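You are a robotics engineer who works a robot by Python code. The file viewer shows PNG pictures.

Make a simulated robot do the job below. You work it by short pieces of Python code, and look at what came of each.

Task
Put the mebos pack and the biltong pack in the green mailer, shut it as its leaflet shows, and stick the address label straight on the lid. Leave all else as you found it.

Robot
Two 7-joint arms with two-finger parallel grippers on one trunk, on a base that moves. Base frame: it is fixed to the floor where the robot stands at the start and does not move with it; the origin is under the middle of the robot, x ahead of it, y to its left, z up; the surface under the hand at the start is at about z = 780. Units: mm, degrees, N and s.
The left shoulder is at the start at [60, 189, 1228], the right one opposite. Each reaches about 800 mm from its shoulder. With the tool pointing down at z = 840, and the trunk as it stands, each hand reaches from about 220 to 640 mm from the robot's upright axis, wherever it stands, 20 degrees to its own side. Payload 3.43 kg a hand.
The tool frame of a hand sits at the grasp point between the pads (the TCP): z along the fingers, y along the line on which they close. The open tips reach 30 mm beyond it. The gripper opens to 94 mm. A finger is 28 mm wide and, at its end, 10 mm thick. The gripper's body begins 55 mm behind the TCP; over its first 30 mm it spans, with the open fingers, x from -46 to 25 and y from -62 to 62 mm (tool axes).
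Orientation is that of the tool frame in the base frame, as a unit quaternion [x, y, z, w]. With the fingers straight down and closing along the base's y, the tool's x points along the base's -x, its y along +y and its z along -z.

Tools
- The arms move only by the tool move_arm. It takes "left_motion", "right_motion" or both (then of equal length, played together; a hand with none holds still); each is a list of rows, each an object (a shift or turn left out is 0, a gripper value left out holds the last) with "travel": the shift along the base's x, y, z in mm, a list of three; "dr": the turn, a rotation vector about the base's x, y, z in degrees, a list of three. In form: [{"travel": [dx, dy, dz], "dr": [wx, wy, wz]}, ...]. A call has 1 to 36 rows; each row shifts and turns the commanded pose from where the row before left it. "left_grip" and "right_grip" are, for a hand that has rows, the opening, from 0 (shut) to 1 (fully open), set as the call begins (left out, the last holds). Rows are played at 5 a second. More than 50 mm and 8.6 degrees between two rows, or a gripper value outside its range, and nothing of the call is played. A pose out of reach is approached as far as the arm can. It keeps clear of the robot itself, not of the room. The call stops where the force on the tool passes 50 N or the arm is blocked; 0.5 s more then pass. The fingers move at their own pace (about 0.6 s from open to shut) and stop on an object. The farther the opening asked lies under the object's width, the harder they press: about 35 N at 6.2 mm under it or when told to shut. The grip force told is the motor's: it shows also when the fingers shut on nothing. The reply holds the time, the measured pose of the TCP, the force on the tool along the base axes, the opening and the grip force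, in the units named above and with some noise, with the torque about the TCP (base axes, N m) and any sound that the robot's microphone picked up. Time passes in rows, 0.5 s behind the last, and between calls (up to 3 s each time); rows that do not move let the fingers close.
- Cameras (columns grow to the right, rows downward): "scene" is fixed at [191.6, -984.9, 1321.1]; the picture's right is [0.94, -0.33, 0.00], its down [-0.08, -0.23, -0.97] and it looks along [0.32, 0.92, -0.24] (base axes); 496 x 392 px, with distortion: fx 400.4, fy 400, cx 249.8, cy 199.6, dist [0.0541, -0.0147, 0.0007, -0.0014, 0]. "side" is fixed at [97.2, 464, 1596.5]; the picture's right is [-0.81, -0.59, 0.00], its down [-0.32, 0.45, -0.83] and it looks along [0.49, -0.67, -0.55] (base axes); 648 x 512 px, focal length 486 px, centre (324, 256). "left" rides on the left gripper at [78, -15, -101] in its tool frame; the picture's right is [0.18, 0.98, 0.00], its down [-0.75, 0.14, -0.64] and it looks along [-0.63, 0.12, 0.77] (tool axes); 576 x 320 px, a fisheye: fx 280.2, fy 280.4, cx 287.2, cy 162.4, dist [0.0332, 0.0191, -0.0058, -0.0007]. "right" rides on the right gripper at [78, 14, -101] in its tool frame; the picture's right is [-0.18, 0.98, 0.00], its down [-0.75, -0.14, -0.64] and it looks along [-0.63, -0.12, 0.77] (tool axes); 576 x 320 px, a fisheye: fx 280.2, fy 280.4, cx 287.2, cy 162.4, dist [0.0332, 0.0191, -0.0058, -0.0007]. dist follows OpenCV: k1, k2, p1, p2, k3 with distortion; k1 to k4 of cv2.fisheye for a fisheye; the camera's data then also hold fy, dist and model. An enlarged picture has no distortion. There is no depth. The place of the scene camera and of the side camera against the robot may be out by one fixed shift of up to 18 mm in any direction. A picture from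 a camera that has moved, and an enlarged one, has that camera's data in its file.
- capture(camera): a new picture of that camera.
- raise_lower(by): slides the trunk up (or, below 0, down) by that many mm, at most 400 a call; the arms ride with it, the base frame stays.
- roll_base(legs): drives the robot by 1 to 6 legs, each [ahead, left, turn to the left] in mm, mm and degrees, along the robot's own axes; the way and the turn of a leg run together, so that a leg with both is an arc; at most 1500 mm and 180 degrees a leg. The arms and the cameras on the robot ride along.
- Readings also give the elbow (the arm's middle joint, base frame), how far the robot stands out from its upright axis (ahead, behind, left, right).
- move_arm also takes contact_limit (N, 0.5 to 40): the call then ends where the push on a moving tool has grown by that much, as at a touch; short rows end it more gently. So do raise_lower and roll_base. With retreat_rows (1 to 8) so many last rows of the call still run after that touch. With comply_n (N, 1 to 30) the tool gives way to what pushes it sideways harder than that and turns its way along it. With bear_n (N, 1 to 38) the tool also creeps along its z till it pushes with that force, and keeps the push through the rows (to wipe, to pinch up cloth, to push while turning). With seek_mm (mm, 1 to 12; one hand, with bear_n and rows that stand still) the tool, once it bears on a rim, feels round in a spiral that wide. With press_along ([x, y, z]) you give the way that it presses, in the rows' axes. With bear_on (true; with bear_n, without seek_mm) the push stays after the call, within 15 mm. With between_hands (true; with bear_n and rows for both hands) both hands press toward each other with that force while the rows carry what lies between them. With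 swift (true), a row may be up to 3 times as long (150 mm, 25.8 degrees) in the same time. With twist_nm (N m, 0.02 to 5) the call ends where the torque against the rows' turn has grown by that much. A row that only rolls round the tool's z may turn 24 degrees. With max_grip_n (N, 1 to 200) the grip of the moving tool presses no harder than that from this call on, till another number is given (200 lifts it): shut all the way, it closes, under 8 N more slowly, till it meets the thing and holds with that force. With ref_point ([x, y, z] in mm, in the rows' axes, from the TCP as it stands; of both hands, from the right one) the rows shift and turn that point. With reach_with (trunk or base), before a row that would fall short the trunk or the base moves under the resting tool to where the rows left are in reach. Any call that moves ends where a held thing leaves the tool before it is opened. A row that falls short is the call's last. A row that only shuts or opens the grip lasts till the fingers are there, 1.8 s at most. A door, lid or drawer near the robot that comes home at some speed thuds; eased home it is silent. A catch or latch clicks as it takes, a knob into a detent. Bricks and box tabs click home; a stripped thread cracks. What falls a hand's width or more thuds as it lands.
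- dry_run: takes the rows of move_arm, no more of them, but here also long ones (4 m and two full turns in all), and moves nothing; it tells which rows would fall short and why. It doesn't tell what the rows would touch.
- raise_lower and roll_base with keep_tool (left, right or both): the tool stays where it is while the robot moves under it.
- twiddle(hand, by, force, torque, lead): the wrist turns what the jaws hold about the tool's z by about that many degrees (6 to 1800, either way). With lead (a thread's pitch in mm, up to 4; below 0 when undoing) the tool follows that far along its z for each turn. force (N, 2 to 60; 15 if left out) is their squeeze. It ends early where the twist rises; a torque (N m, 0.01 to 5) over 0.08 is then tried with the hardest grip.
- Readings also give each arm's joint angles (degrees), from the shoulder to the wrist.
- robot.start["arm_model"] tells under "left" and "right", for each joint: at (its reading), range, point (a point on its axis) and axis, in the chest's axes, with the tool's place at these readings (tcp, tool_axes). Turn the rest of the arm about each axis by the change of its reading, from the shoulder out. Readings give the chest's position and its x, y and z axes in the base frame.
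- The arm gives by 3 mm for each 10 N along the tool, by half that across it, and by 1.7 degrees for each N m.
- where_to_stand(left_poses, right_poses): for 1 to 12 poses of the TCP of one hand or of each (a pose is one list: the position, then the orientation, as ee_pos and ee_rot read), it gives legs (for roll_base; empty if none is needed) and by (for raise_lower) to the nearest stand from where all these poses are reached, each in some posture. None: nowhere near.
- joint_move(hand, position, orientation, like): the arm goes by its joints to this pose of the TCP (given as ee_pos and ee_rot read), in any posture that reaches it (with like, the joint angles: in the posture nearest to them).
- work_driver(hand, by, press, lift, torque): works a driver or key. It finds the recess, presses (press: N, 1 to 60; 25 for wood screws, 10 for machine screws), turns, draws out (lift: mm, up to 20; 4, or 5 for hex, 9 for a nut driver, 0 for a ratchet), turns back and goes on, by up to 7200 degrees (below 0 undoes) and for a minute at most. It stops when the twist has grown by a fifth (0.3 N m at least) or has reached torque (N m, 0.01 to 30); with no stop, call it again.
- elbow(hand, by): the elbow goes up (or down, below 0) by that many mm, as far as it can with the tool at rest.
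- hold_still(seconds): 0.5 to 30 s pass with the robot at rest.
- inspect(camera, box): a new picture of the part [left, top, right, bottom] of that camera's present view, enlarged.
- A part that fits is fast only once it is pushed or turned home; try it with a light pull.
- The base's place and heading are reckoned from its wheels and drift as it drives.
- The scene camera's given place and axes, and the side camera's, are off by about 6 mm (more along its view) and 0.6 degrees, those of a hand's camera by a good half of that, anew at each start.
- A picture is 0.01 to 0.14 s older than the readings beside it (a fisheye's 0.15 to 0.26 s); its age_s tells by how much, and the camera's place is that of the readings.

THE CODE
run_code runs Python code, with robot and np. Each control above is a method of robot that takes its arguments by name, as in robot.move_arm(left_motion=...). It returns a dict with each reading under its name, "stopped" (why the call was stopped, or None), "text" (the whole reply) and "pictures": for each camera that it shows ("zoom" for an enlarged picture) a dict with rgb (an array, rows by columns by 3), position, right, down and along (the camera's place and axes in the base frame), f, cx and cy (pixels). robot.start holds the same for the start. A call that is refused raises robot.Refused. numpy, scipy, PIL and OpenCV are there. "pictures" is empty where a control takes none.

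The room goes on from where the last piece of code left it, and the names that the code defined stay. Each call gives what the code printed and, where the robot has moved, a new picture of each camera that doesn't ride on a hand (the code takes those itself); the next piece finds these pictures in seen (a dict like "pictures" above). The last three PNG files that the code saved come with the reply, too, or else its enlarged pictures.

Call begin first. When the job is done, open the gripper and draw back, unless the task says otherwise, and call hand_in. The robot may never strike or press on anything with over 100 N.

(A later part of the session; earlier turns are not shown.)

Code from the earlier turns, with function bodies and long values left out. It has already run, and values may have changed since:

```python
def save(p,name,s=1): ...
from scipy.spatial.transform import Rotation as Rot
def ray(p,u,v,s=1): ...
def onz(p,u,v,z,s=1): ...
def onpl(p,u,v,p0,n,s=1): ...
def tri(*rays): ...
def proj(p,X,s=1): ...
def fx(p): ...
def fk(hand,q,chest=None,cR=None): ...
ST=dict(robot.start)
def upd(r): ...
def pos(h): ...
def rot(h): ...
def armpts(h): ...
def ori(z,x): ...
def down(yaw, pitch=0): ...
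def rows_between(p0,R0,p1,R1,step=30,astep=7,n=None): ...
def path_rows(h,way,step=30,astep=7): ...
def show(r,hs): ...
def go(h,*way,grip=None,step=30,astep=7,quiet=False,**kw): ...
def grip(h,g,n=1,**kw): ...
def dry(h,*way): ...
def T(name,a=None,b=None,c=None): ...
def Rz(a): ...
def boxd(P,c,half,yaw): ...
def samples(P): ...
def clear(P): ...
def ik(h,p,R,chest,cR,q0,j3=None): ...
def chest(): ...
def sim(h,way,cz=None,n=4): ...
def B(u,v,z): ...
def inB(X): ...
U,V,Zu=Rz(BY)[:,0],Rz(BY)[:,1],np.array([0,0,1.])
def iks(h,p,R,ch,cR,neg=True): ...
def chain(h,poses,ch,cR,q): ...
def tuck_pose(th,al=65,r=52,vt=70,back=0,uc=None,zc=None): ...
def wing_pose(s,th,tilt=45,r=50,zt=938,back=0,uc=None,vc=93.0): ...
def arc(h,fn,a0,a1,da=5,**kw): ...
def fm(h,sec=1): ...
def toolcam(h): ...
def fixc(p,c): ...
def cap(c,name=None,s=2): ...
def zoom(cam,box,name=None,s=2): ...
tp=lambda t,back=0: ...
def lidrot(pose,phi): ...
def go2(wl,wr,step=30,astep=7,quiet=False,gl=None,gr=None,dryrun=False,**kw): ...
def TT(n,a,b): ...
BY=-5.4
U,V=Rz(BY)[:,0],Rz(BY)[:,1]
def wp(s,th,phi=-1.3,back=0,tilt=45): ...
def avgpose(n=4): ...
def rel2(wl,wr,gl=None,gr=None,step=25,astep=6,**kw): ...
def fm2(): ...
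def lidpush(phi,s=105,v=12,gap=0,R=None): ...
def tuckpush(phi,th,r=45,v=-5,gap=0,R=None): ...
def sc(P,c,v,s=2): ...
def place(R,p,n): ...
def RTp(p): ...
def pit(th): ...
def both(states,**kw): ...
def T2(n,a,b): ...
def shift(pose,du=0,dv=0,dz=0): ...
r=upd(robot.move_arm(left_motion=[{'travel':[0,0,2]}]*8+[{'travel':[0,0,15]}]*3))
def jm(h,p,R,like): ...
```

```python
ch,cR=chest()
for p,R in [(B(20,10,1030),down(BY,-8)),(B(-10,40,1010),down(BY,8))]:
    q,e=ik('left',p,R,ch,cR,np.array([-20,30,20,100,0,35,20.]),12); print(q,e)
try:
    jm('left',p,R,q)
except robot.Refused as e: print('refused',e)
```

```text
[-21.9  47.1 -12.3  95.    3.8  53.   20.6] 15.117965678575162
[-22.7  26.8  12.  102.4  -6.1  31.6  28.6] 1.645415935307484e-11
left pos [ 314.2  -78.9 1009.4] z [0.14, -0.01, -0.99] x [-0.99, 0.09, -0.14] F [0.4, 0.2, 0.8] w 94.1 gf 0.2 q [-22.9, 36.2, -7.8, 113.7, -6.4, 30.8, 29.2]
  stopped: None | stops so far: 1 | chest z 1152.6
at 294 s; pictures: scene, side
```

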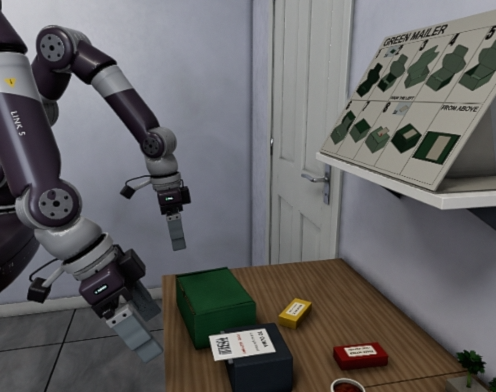

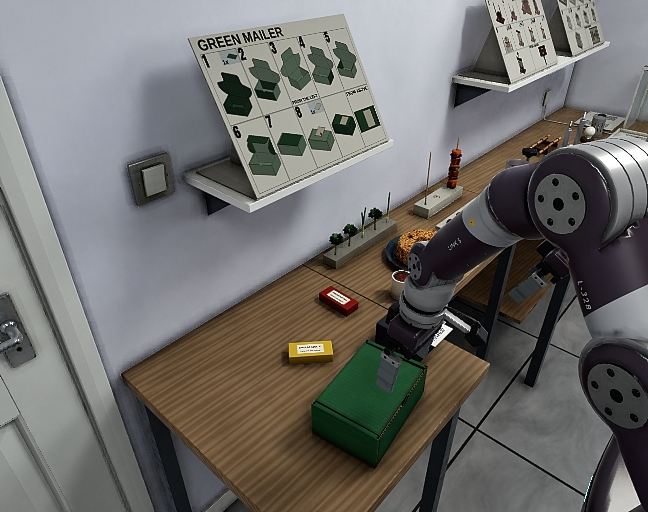

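```python
go('left',(B(-10,10,990),down(BY,0)),quiet=True)
upd(robot.hold_still(seconds=1))
V1=cap('left','a.png',2)
go('right',(B(-110,-420,1000),down(BY,30)),quiet=True)
go('left',(B(30,-195,930),down(BY,0)))
upd(robot.hold_still(seconds=1))
V2=zoom('left',[190,10,390,210],'b.png',2)
go('left',(B(-15,-195,895),down(BY,20)))
upd(robot.hold_still(seconds=1))
V3=zoom('left',[190,10,390,210],'c.png',2)
```

```text
left pos [ 327.2 -261.   946.6] z [-0.0, -0.0, -1.0] x [-1.0, 0.09, 0.0] F [-0.3, -0.3, 0.0] w 94.1 gf 0.2 q [-38.1, 66.9, -12.0, 70.0, 0.1, 55.1, 39.1]
  stopped: None | left hand out of reach, approached as far as the arm can: row 6 (row 6: joint 6 at its end (1 is at the shoulder); short by 3.0 mm and 0.0 degrees) / left joints allow a turn about the tool's z of: [210.0, -130.0] / stops so far: 1 | chest z 1153.5
left pos [ 285.8 -310.5  893. ] z [0.34, -0.03, -0.94] x [-0.94, 0.09, -0.34] F [0.3, 0.4, 0.0] w 94.1 gf 0.1 q [-50.7, 65.4, -5.8, 79.8, -30.9, 31.8, 76.9]
  stopped: None | left joints allow a turn about the tool's z of: [250.0, -90.0] / stops so far: 1 | chest z 1153.5
at 302 s; pictures: scene, side, a.png, b.png, c.png
```

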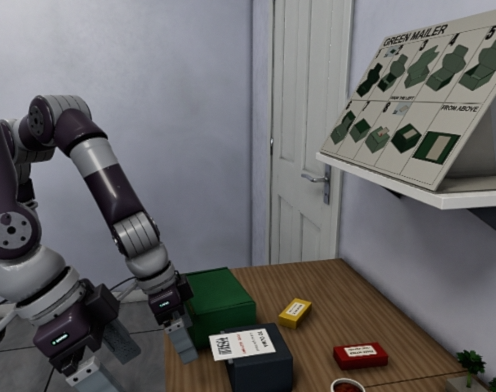

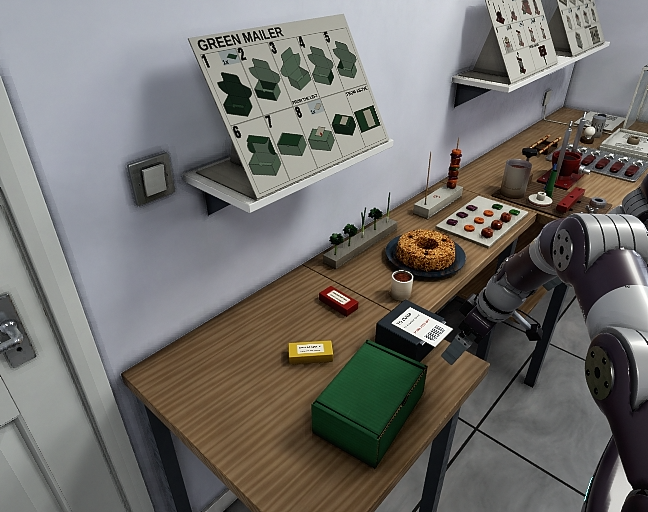

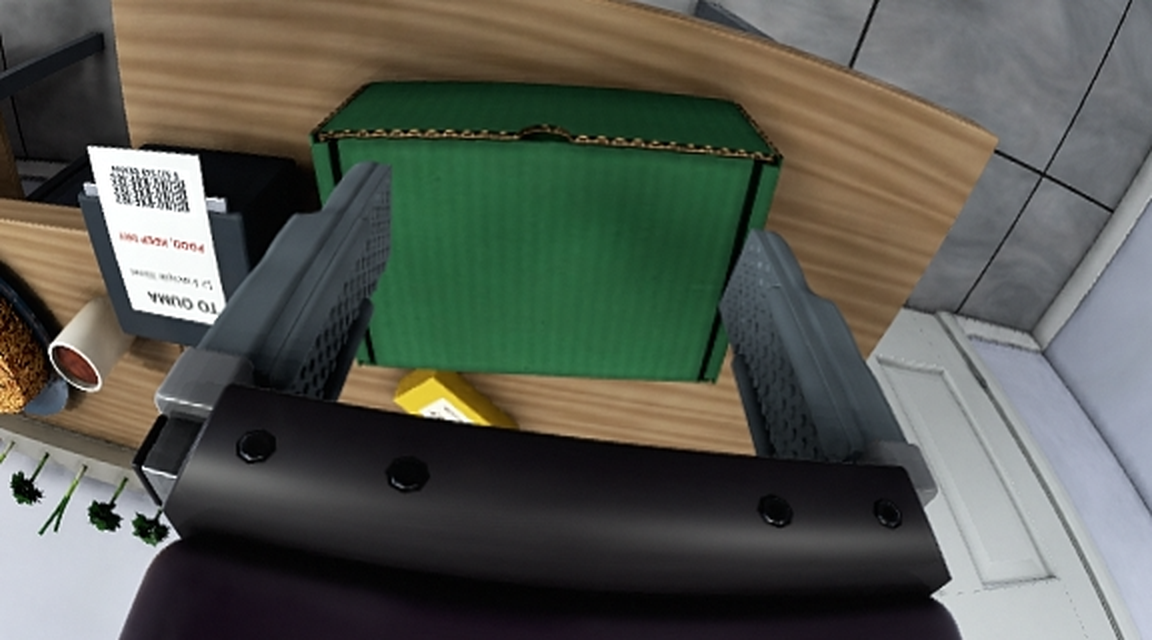

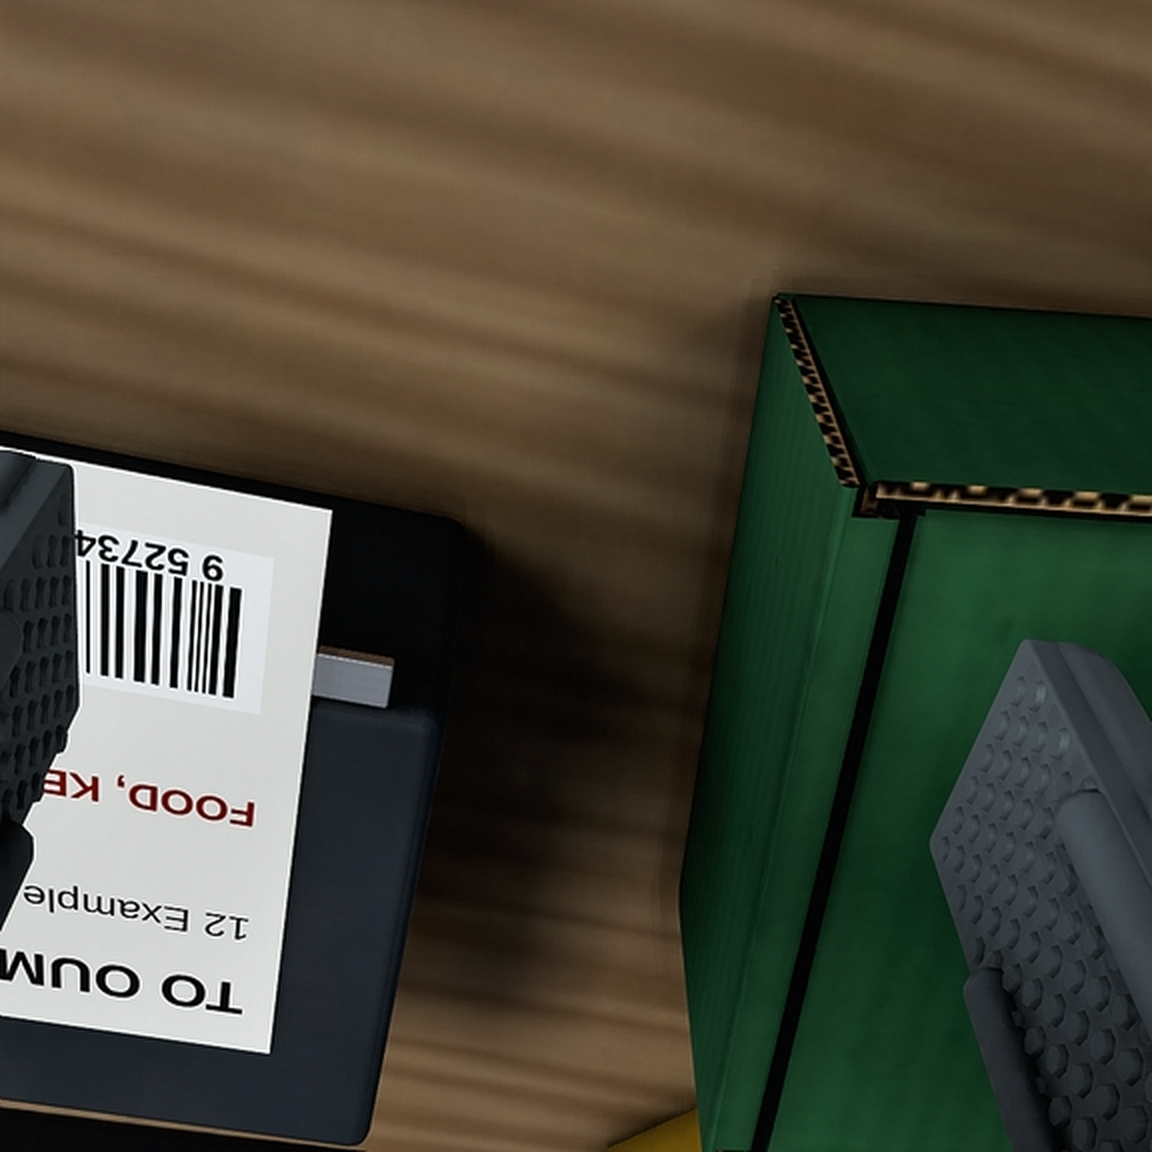

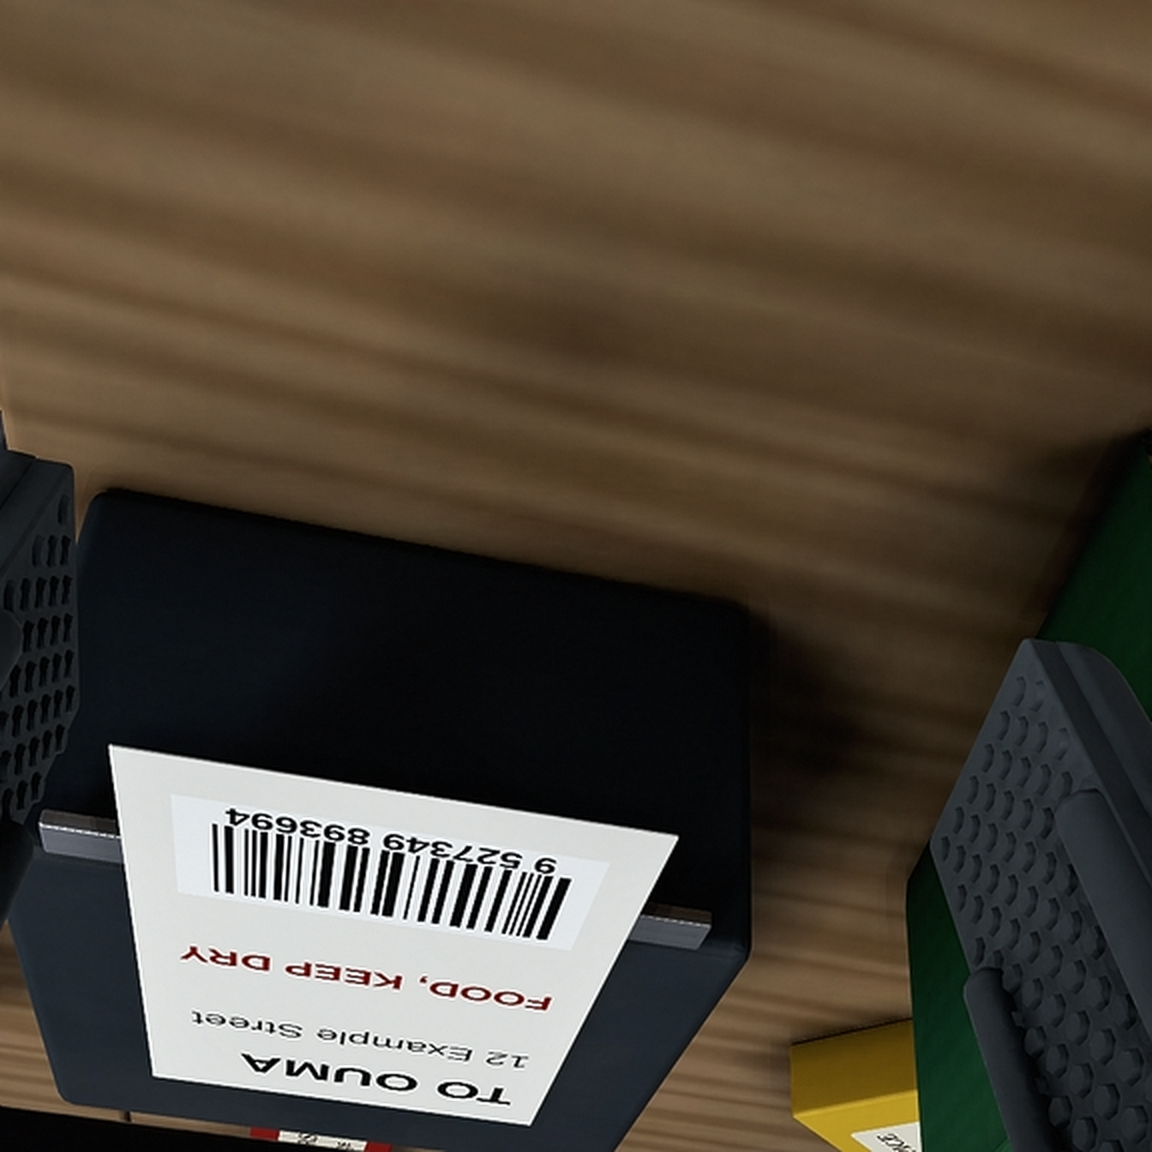

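```python
def tr(n,*a):
    X,e=tri(*[ray(P,*c,2) for P,c in a]); print(n,inB(X),e); return X
lNL=tr('near-left',(V1,(200,154)),(V2,(332,511)),(V3,(679,836)))
lNR=tr('near-right',(V1,(86,145)),(V3,(108,744)))
lFL=tr('far-left',(V2,(270,1053)),(V3,(530,1125)))
lFR=tr('far-right',(V1,(133,310)),(V3,(153,1076)))
tr('bar',(V1,(227,199)),(V2,(394,666)),(V3,(712,923)))
tr('box FR',(V1,(310,134)),(V2,(843,485)))
for z in (851,853):
    Lc=np.array([onz(V3,*c,z,2) for c in [(679,836),(108,744),(153,1076),(530,1125)]]); print(z,inB(Lc),[np.linalg.norm(Lc[i]-Lc[(i+1)%4]).round(1) for i in range(4)])
Bc=np.array([onz(V1,*c,864,2) for c in [(310,134),(783,158),(717,383),(356,365)]]); print(inB(Bc),[np.linalg.norm(Bc[i]-Bc[(i+1)%4]).round(1) for i in range(4)])
```

```text
near-left [  33.4 -171.4  857.6] [2.0, 1.4, 1.0]
near-right [  29.5 -246.8  859.6] [0.3, 0.3]
far-left [ 150.5 -173.8  856.9] [0.4, 0.4]
far-right [ 144.6 -249.8  858.7] [0.0, 0.0]
bar [  58.5 -160.   856. ] [1.7, 1.2, 0.9]
box FR [  12.4 -103.3  867.7] [1.0, 1.0]
851 [[  44.6 -169.5  851. ]
 [  42.8 -250.1  851. ]
 [ 164.6 -252.8  851. ]
 [ 166.5 -172.1  851. ]] [np.float64(80.6), np.float64(121.8), np.float64(80.7), np.float64(121.9)]
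853 [[  41.6 -170.3  853. ]
 [  39.8 -249.4  853. ]
 [ 159.4 -252.   853. ]
 [ 161.3 -172.8  853. ]] [np.float64(79.1), np.float64(119.6), np.float64(79.3), np.float64(119.7)]
[[  12.9 -104.9  864. ]
 [ -12.7  104.3  864. ]
 [ 127.8  121.8  864. ]
 [ 153.8  -89.7  864. ]] [np.float64(210.7), np.float64(141.6), np.float64(213.1), np.float64(141.7)]
at 302 s; pictures: none, as the robot has not moved
```

```python
go('left',(B(-20,-150,960),down(BY,15)),(B(20,160,1010),down(BY,12)),quiet=True)
def flat(yaw,pitch=0):
    z=Rz(yaw)@np.array([np.cos(np.radians(pitch)),0,-np.sin(np.radians(pitch))]); return ori(z,-Rz(yaw)[:,1])
LY=-6.7
ch,cR=chest()
for p,R in [(B(-30,-209,853),flat(LY)),(B(19,-209,853),flat(LY)),(B(0,-209,900),flat(LY)),(B(0,0,900),flat(1.6,5)),(B(0,0,880),flat(1.6,9)),(B(-50,-6,880),flat(1.6,9))]:
    q,e=ik('right',p,R,ch,cR,np.array([0,60,20,110,0,-90,-90.]),20); print(q,round(e),inB(fk('right',q,ch,cR)[0][5]))
print(inB(ch),ST['right_joint angles'])
way=[(B(-60,-330,960),Rot.from_rotvec(down(BY,50).apply([0,0,np.radians(-45)]))*down(BY,50)),(B(-30,-240,900),flat(LY,20)),(B(-25,-209,853),flat(LY))]
print(way[0][1].apply([1,0,0])@Rz(BY))
r=dry('right',*way,(B(19,-209,853),flat(LY)),(B(0,-209,900),flat(LY)),(B(0,0,900),flat(1.6,5)),(B(0,0,880),flat(1.6,9)),(B(-50,-6,880),flat(1.6,9)))
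```

```text
[   7.6   59.5   64.9   78.9   -7.9 -113.   -93.1] 0 [-234.9 -204.4  853. ]
[   5.8   75.4   30.8   96.9   -5.8 -113.   -92.3] 0 [-185.9 -204.4  853. ]
[   6.4   57.5   47.9   97.7   -6.5 -113.   -92.6] 0 [-204.9 -204.4  900. ]
[ -37.9   67.5   20.   110.7   30.5 -100.8  -80.9] 0 [-202.7  -24.9  917.9]
[-37.7  68.6  20.  109.4  29.6 -96.7 -81.1] 0 [-201.   -24.7  912.1]
[ -44.5   70.8   20.   116.6   37.1 -103.1  -73.7] 0 [-251.   -30.7  912.1]
[-461.8   10.5 1152.4] [50.4, 30.0, -3.9, 133.5, -91.1, -22.8, 44.3]
[-0.5 -0.7 -0.5]
every row is in reach
at 305 s; pictures: scene, side
```

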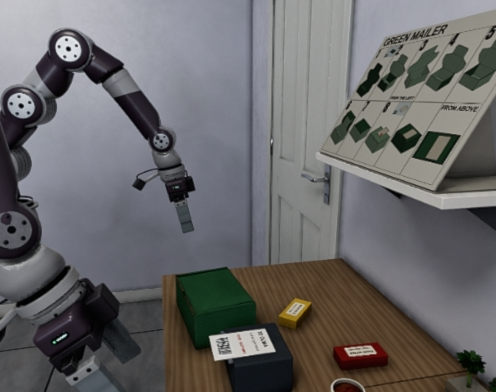

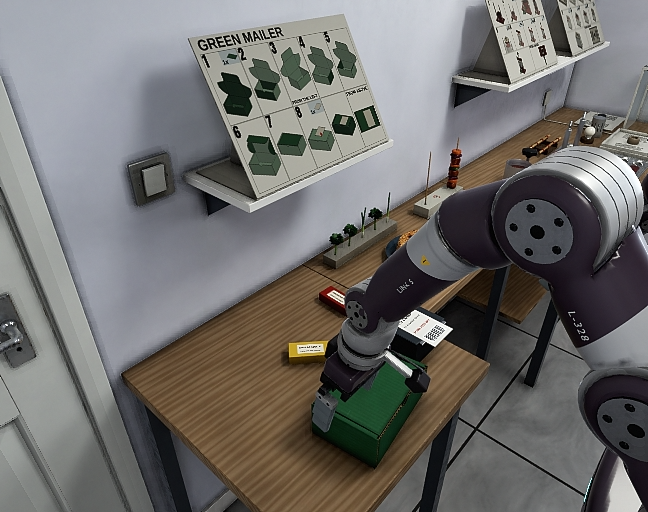

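```python
go('right',*way[:2],grip=0.35,quiet=True)
go('right',(B(-12,-209,853.5),flat(LY)),step=15)
avgpose(2); print(inB(pos('right')),rot('right').as_matrix().T@Rz(LY)*100)
WR=cap('right','a.png'); ZR=zoom('right',[220,0,380,140],'b.png',1.7)
S1=fx(zoom('scene',[140,290,300,392],'c.png',2))
```

```text
right pos [ 290.4 -328.5  851.4] z [0.99, -0.11, -0.0] x [-0.11, -0.99, -0.0] F [-0.3, 0.3, 0.3] w 33.2 gf 0.0 q [7.7, 61.4, 59.4, 80.8, -8.0, -111.4, -92.9]
  stopped: None | right joints allow a turn about the tool's z of: [260.0, -80.0] / stops so far: 1 | chest z 1152.0
[  -9.8 -211.6  851.6] [[   0.4 -100.    -0.1]
 [  -0.1    0.1 -100. ]
 [ 100.     0.4   -0.1]]
at 312 s; pictures: scene, side, a.png, b.png, c.png
```

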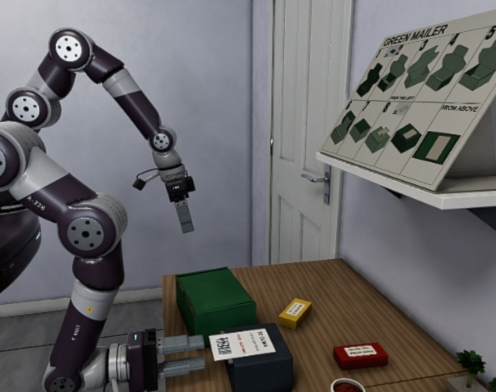

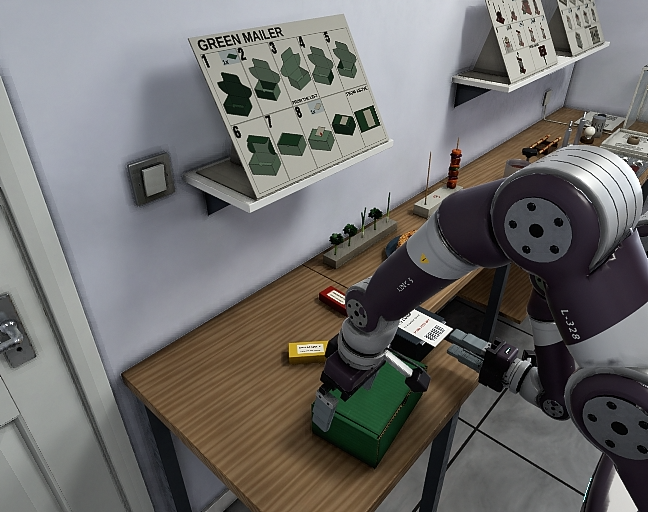

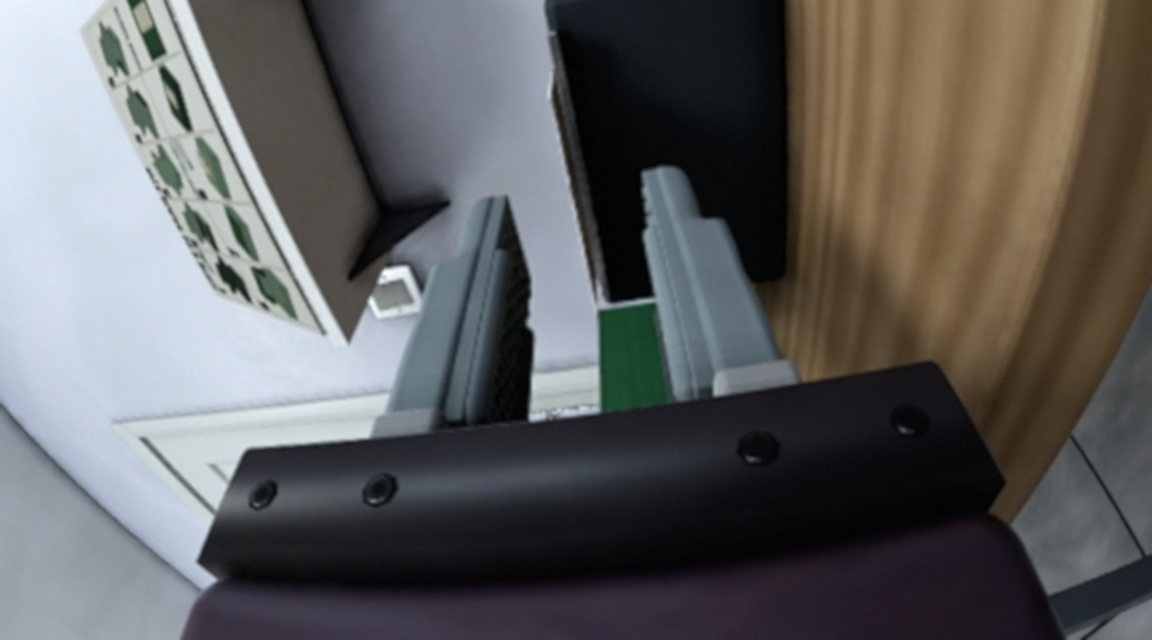

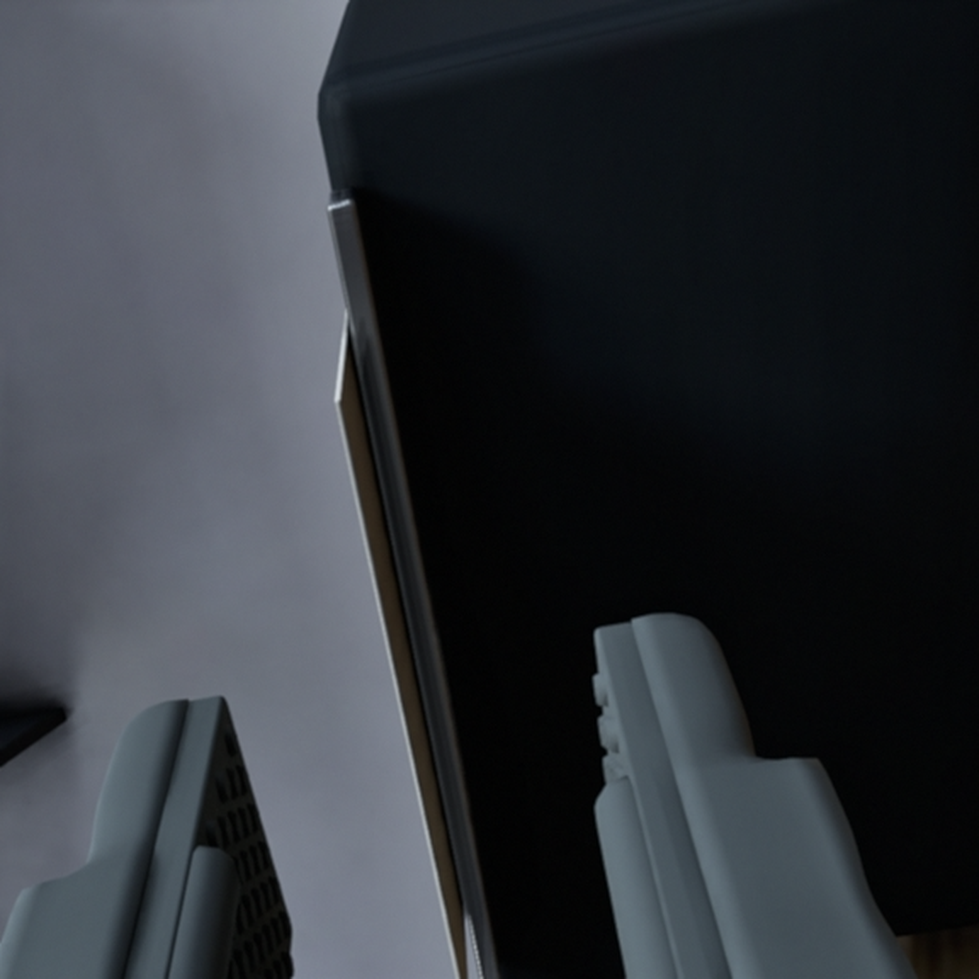

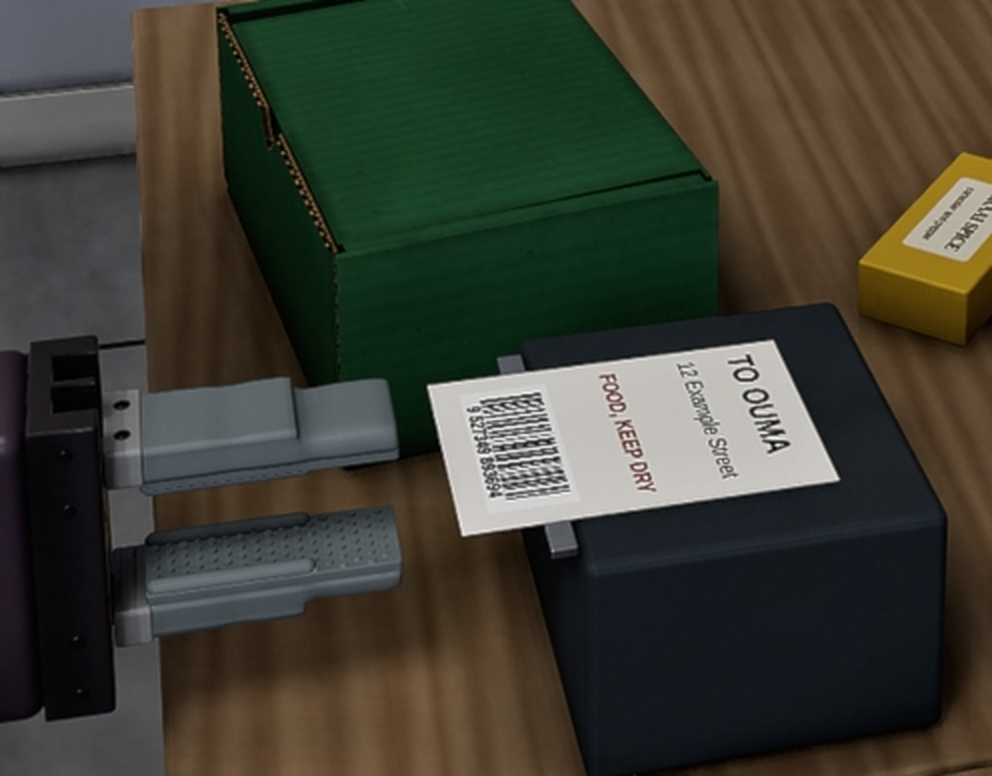

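```python
for c in [(338,402),(400,695),(459,975)]: print(inB(onpl(ZR,*c,B(31,0,0),U,1.7)))
print('corner by v',inB(onpl(ZR,338,402,B(0,-248,0),V,1.7)),'at bar',inB(onpl(ZR,346,320,B(0,-248.5,0),V,1.7)))
print('tips in zoom',[inB(onpl(ZR,*c,pos('right')+rot('right').apply([0,0,30]),rot('right').apply([0,0,1]),1.7)) for c in [(224,698),(595,630)]])
# scene camera: fingertips against label
print(proj(S1,pos('right')+rot('right').apply([[14,-26.6,30],[-14,-26.6,30],[14,16.6,30],[-14,16.6,30]]),2),'obs lower pad (402,568) (393,505)')
for z in (856,858): print(z,[inB(onz(S1,*c,z,2)) for c in [(427,384),(463,536),(840,480),(773,340)]])
print('lower pad',[inB(onz(S1,*c,851.6-17+3.5,2)) for c in [(402,568),(393,505)]])
```

```text
[  31.  -247.1  853.9]
[  31.  -217.7  853.8]
[  31.  -181.3  853.7]
corner by v [  27.6 -248.   853.6] at bar [  55.3 -248.5  853.8]
tips in zoom [array([  19.9, -225.7,  869.4]), array([  19.9, -225.9,  833.7])]
[[391.8 428.3]
 [381.5 375.9]
 [395.6 556.2]
 [385.4 500.1]] obs lower pad (402,568) (393,505)
856 [array([  37.8, -171.3,  856. ]), array([  36.8, -250.7,  856. ]), array([ 150.6, -251.2,  856. ]), array([ 152. , -173.2,  856. ])]
858 [array([  37.4, -174.4,  858. ]), array([  36.4, -253.5,  858. ]), array([ 149.7, -254. ,  858. ]), array([ 151.1, -176.4,  858. ])]
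lower pad [array([  20.5, -236.5,  838.1]), array([  21.9, -205.7,  838.1])]
at 312 s; pictures: none, as the robot has not moved
```

```python
def rel(h,d,n=1,dr=(0,0,0),quiet=True,**kw):
    d=np.array(d,float)
    r=upd(robot.move_arm(**{h+'_motion':[{'travel':list(map(float,d/n)),'dr':[float(x)/n for x in dr]}]*n},**kw))
    if not quiet or r['stopped'] or 'out of reach' in r['text']: show(r,[h])
    return r
rel('right',2.2*Zu+2*V,1,right_grip=0.2)
rel('right',31*Rz(LY)[:,0],8,contact_limit=3)
avgpose(2); print(inB(pos('right')))
ZR=zoom('right',[220,20,380,160],'b.png',1.5)
S1=fx(zoom('scene',[170,310,290,392],'c.png',2))
```

```text
[  18.6 -207.9  855. ]
at 315 s; pictures: scene, side, b.png, c.png
```

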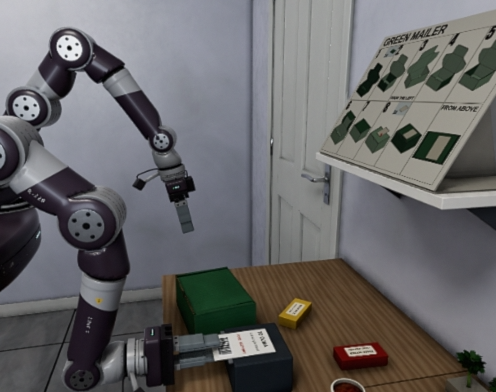

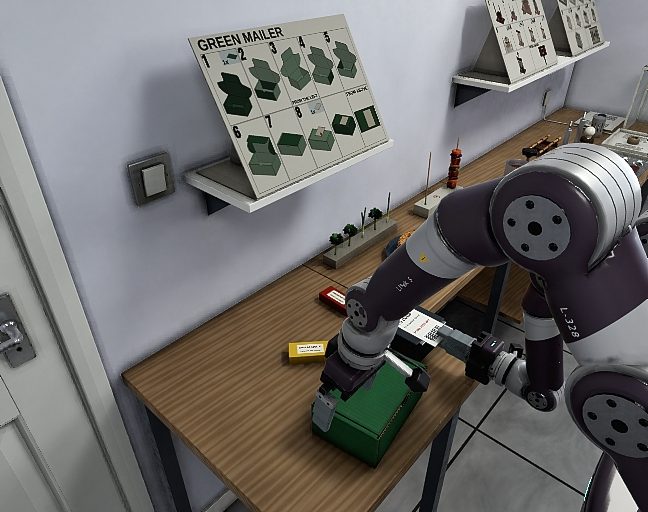

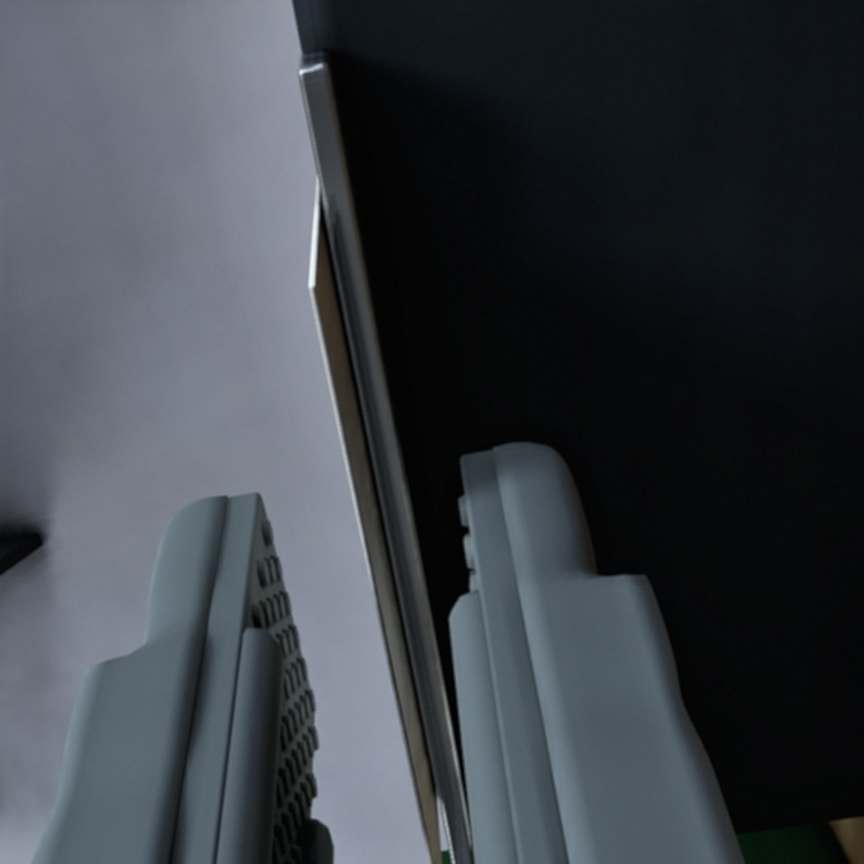

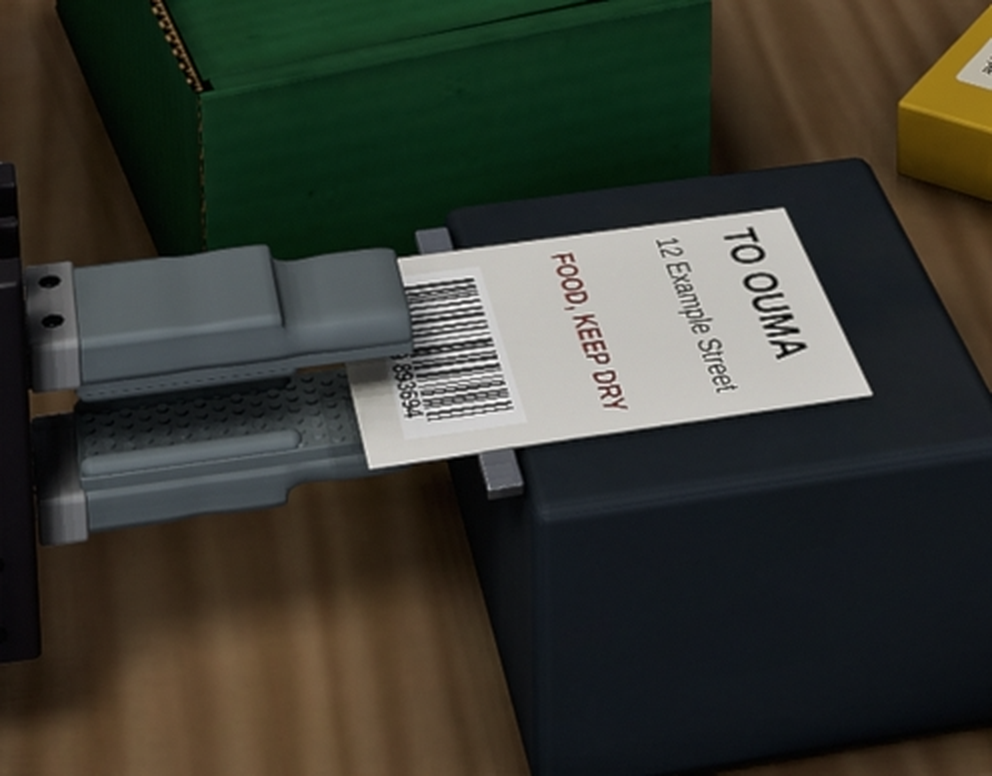

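```python
rel('right',3*Rz(LY)[:,0]+0.2*Zu,2,contact_limit=3)
grip('right',0,n=6,max_grip_n=20)
print(fm('right'))
for i in range(3):
    rel('right',2*Zu,2); print(inB(pos('right')),fm('right',0.5))
ZR=cap('right','b.png')
S1=fx(zoom('scene',[170,310,290,392],'c.png',2))
```

```text
right pos [ 321.8 -326.8  855.9] z [0.99, -0.11, 0.0] x [-0.11, -0.99, -0.0] F [-0.7, -0.9, 0.5] w 0.0 gf 32.1 q [5.5, 59.0, 61.0, 74.6, -5.5, -104.6, -91.3]
  stopped: None | right joints allow a turn about the tool's z of: [260.0, -80.0] / stops so far: 1 | chest z 1155.6
(array([ 0.1, -0.1,  0.3]), [-0.008, -0.021, 0.0], 0.0)
[  22.8 -208.   858.2] (array([ 0.1, -0.1, -0.1]), [-0.029, -0.013, 0.0], 0.0)
[  21.6 -208.5  859.6] (array([ 0.5, -0.2,  0.7]), [0.038, 0.024, 0.01], 0.0)
[  23.4 -209.5  862.2] (array([-0.1, -0.2,  0.4]), [-0.002, 0.02, 0.03], 0.0)
at 323 s; pictures: scene, side, b.png, c.png
```

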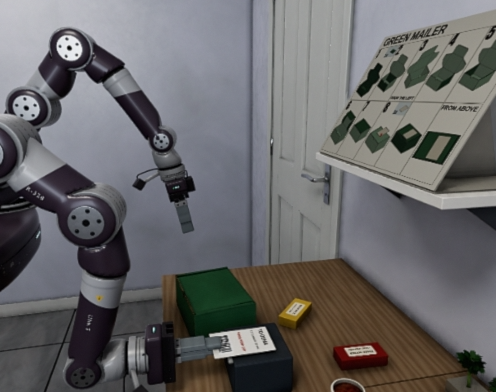

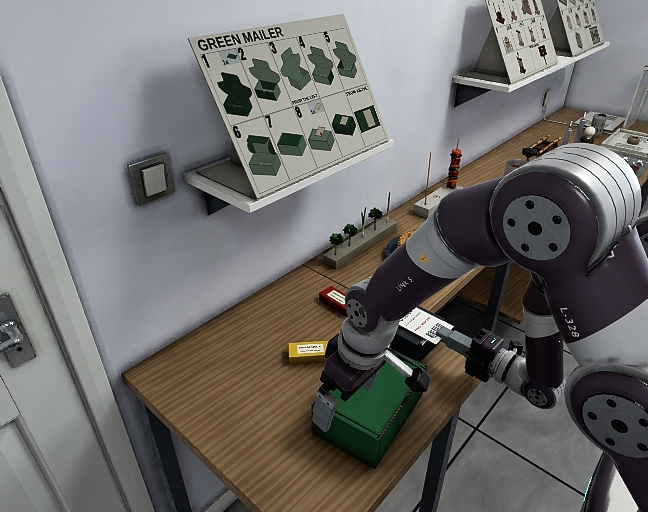

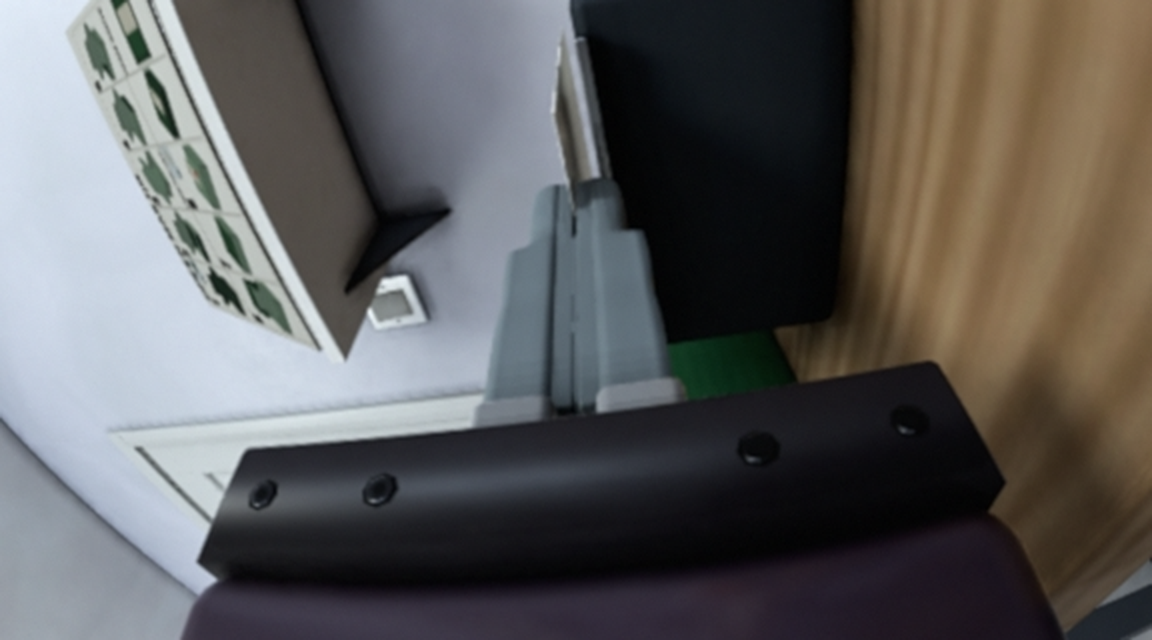

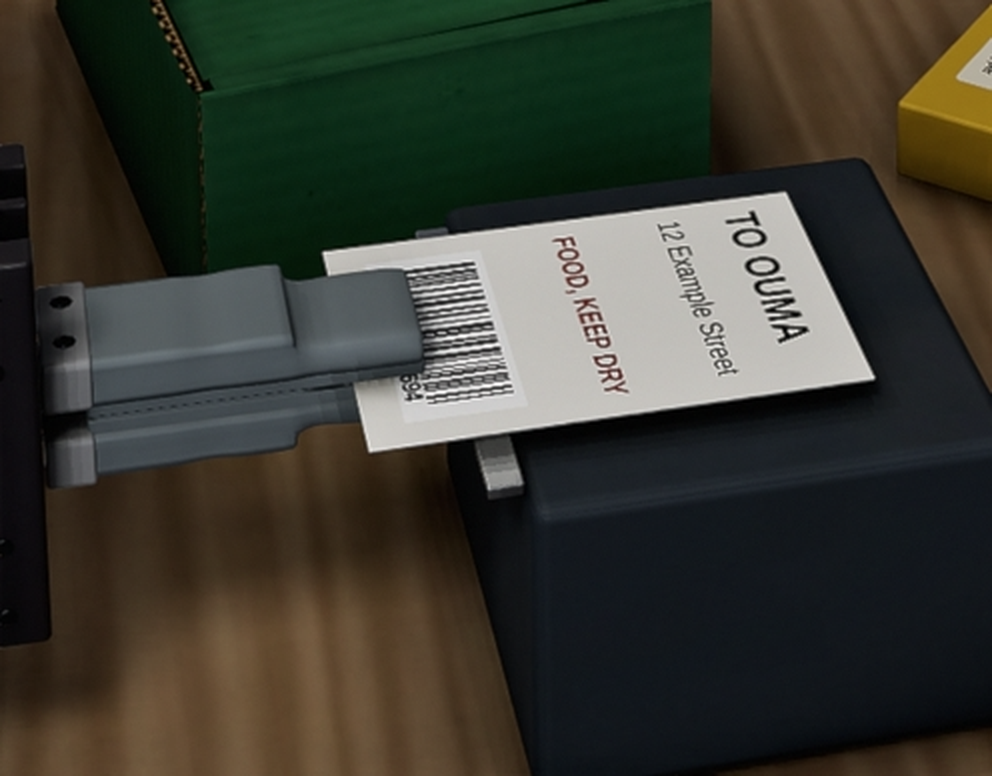

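```python
rel('right',45*Zu,4)
O=(Bc[0]+Bc[1])/2; O[2]=0; BY=1.6; U,V=Rz(BY)[:,0],Rz(BY)[:,1]
def labpose(pitch,h,ufar=130,v=0,yaw=None):
    R=flat(BY if yaw is None else yaw,pitch); return B(ufar,v,864.5+h)-R.apply([0,0,127]),R
go('right',labpose(4,32),step=20,astep=4)
go('right',labpose(9,12),step=8,astep=3)
dry('left',(B(60,60,1010),down(BY,12)),(B(70,5,985),down(BY,12)))
go('left',(B(60,60,1010),down(BY,12)),(B(70,5,985),down(BY,12)))
avgpose(2)
V1=cap('left','a.png',2); WR=cap('right','b.png')
S2=fx(zoom('side',[290,320,450,470],'c.png',1.5))
```

```text
right pos [ 320.4 -116.9  904.2] z [1.0, 0.03, -0.06] x [0.03, -1.0, 0.0] F [0.4, -0.3, 0.7] w 0.0 gf 32.7 q [-38.6, 45.7, 59.0, 83.5, 30.7, -93.3, -85.7]
  stopped: None | right joints allow a turn about the tool's z of: [260.0, -90.0] / stops so far: 1 | chest z 1155.0
right pos [ 327.5 -119.3  897.4] z [0.99, 0.02, -0.16] x [0.02, -1.0, -0.0] F [0.1, 0.4, -0.1] w 0.0 gf 32.7 q [-37.2, 44.2, 57.7, 85.3, 29.0, -87.4, -86.3]
  stopped: None | right joints allow a turn about the tool's z of: [260.0, -80.0] / stops so far: 1 | chest z 1155.0
every row is in reach
left pos [ 387.6 -113.3  986.5] z [0.21, 0.0, -0.98] x [-0.98, -0.03, -0.21] F [-0.2, -0.1, -0.2] w 94.1 gf 0.1 q [-23.6, 50.0, -9.9, 95.4, -11.0, 34.6, 39.9]
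  stopped: None | left joints allow a turn about the tool's z of: [210.0, -130.0] / stops so far: 1 | chest z 1155.0
at 331 s; pictures: scene, side, a.png, b.png, c.png
```

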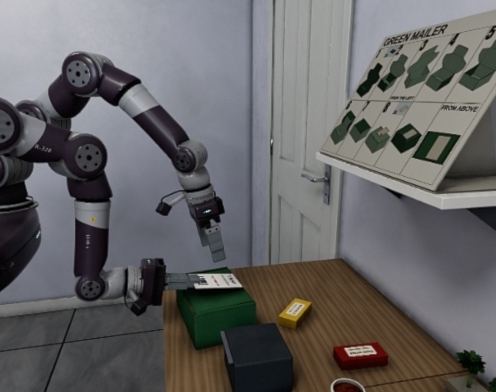

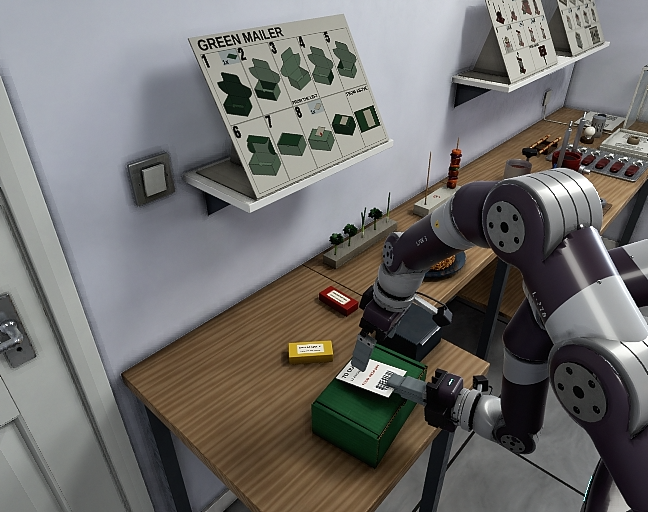

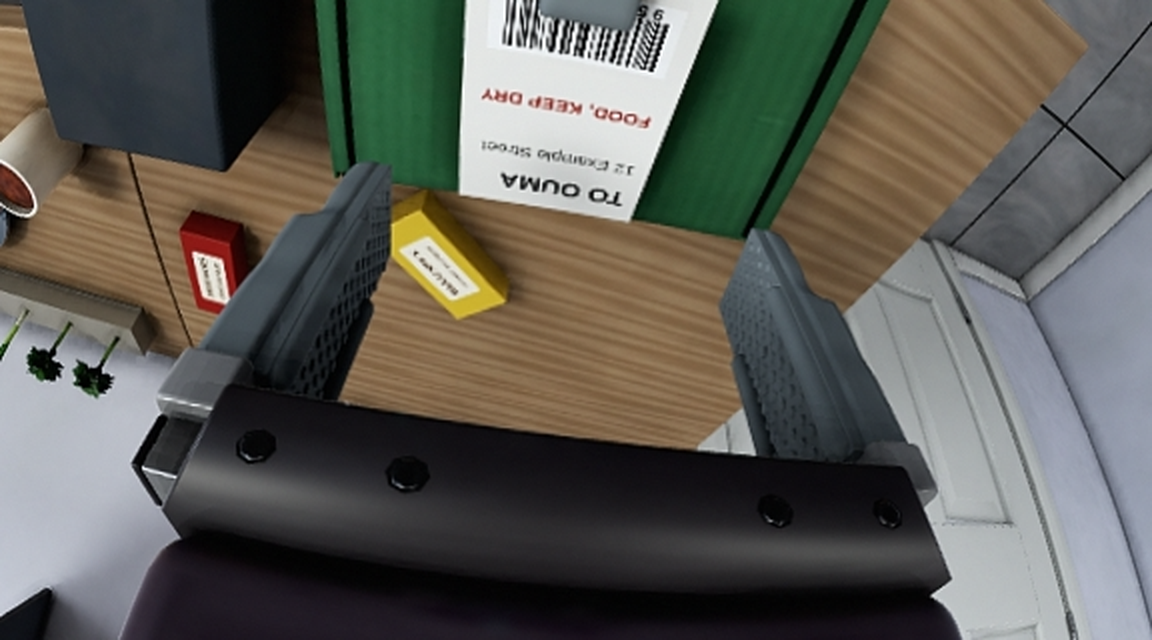

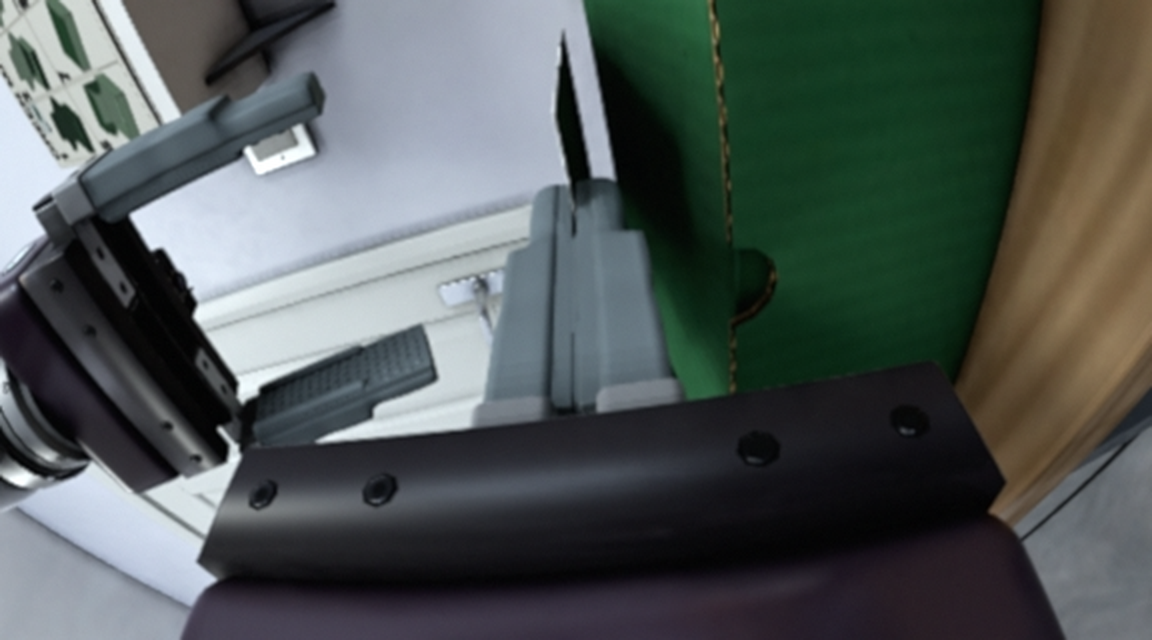

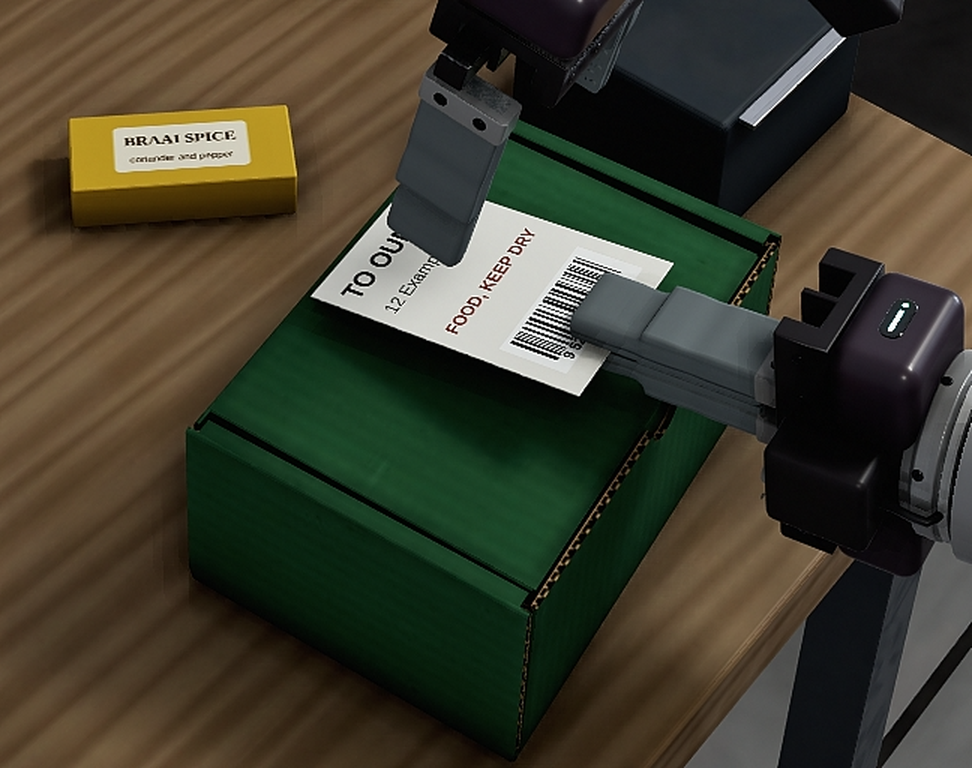

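```python
go('left',(B(35,14,1010),down(BY,-2)),quiet=True)
avgpose(2)
V1=zoom('left',[150,20,410,220],'a.png',2)
print(inB(pos('right')),inB(labpose(9,12)[0]),(rot('right')*labpose(9,12)[1].inv()).as_rotvec(degrees=True))
```

```text
[  6.7  -0.8 896. ] [  4.6  -0.  896.4] [ 0.2 -0.1 -0.2]
at 333 s; pictures: scene, side, a.png
```

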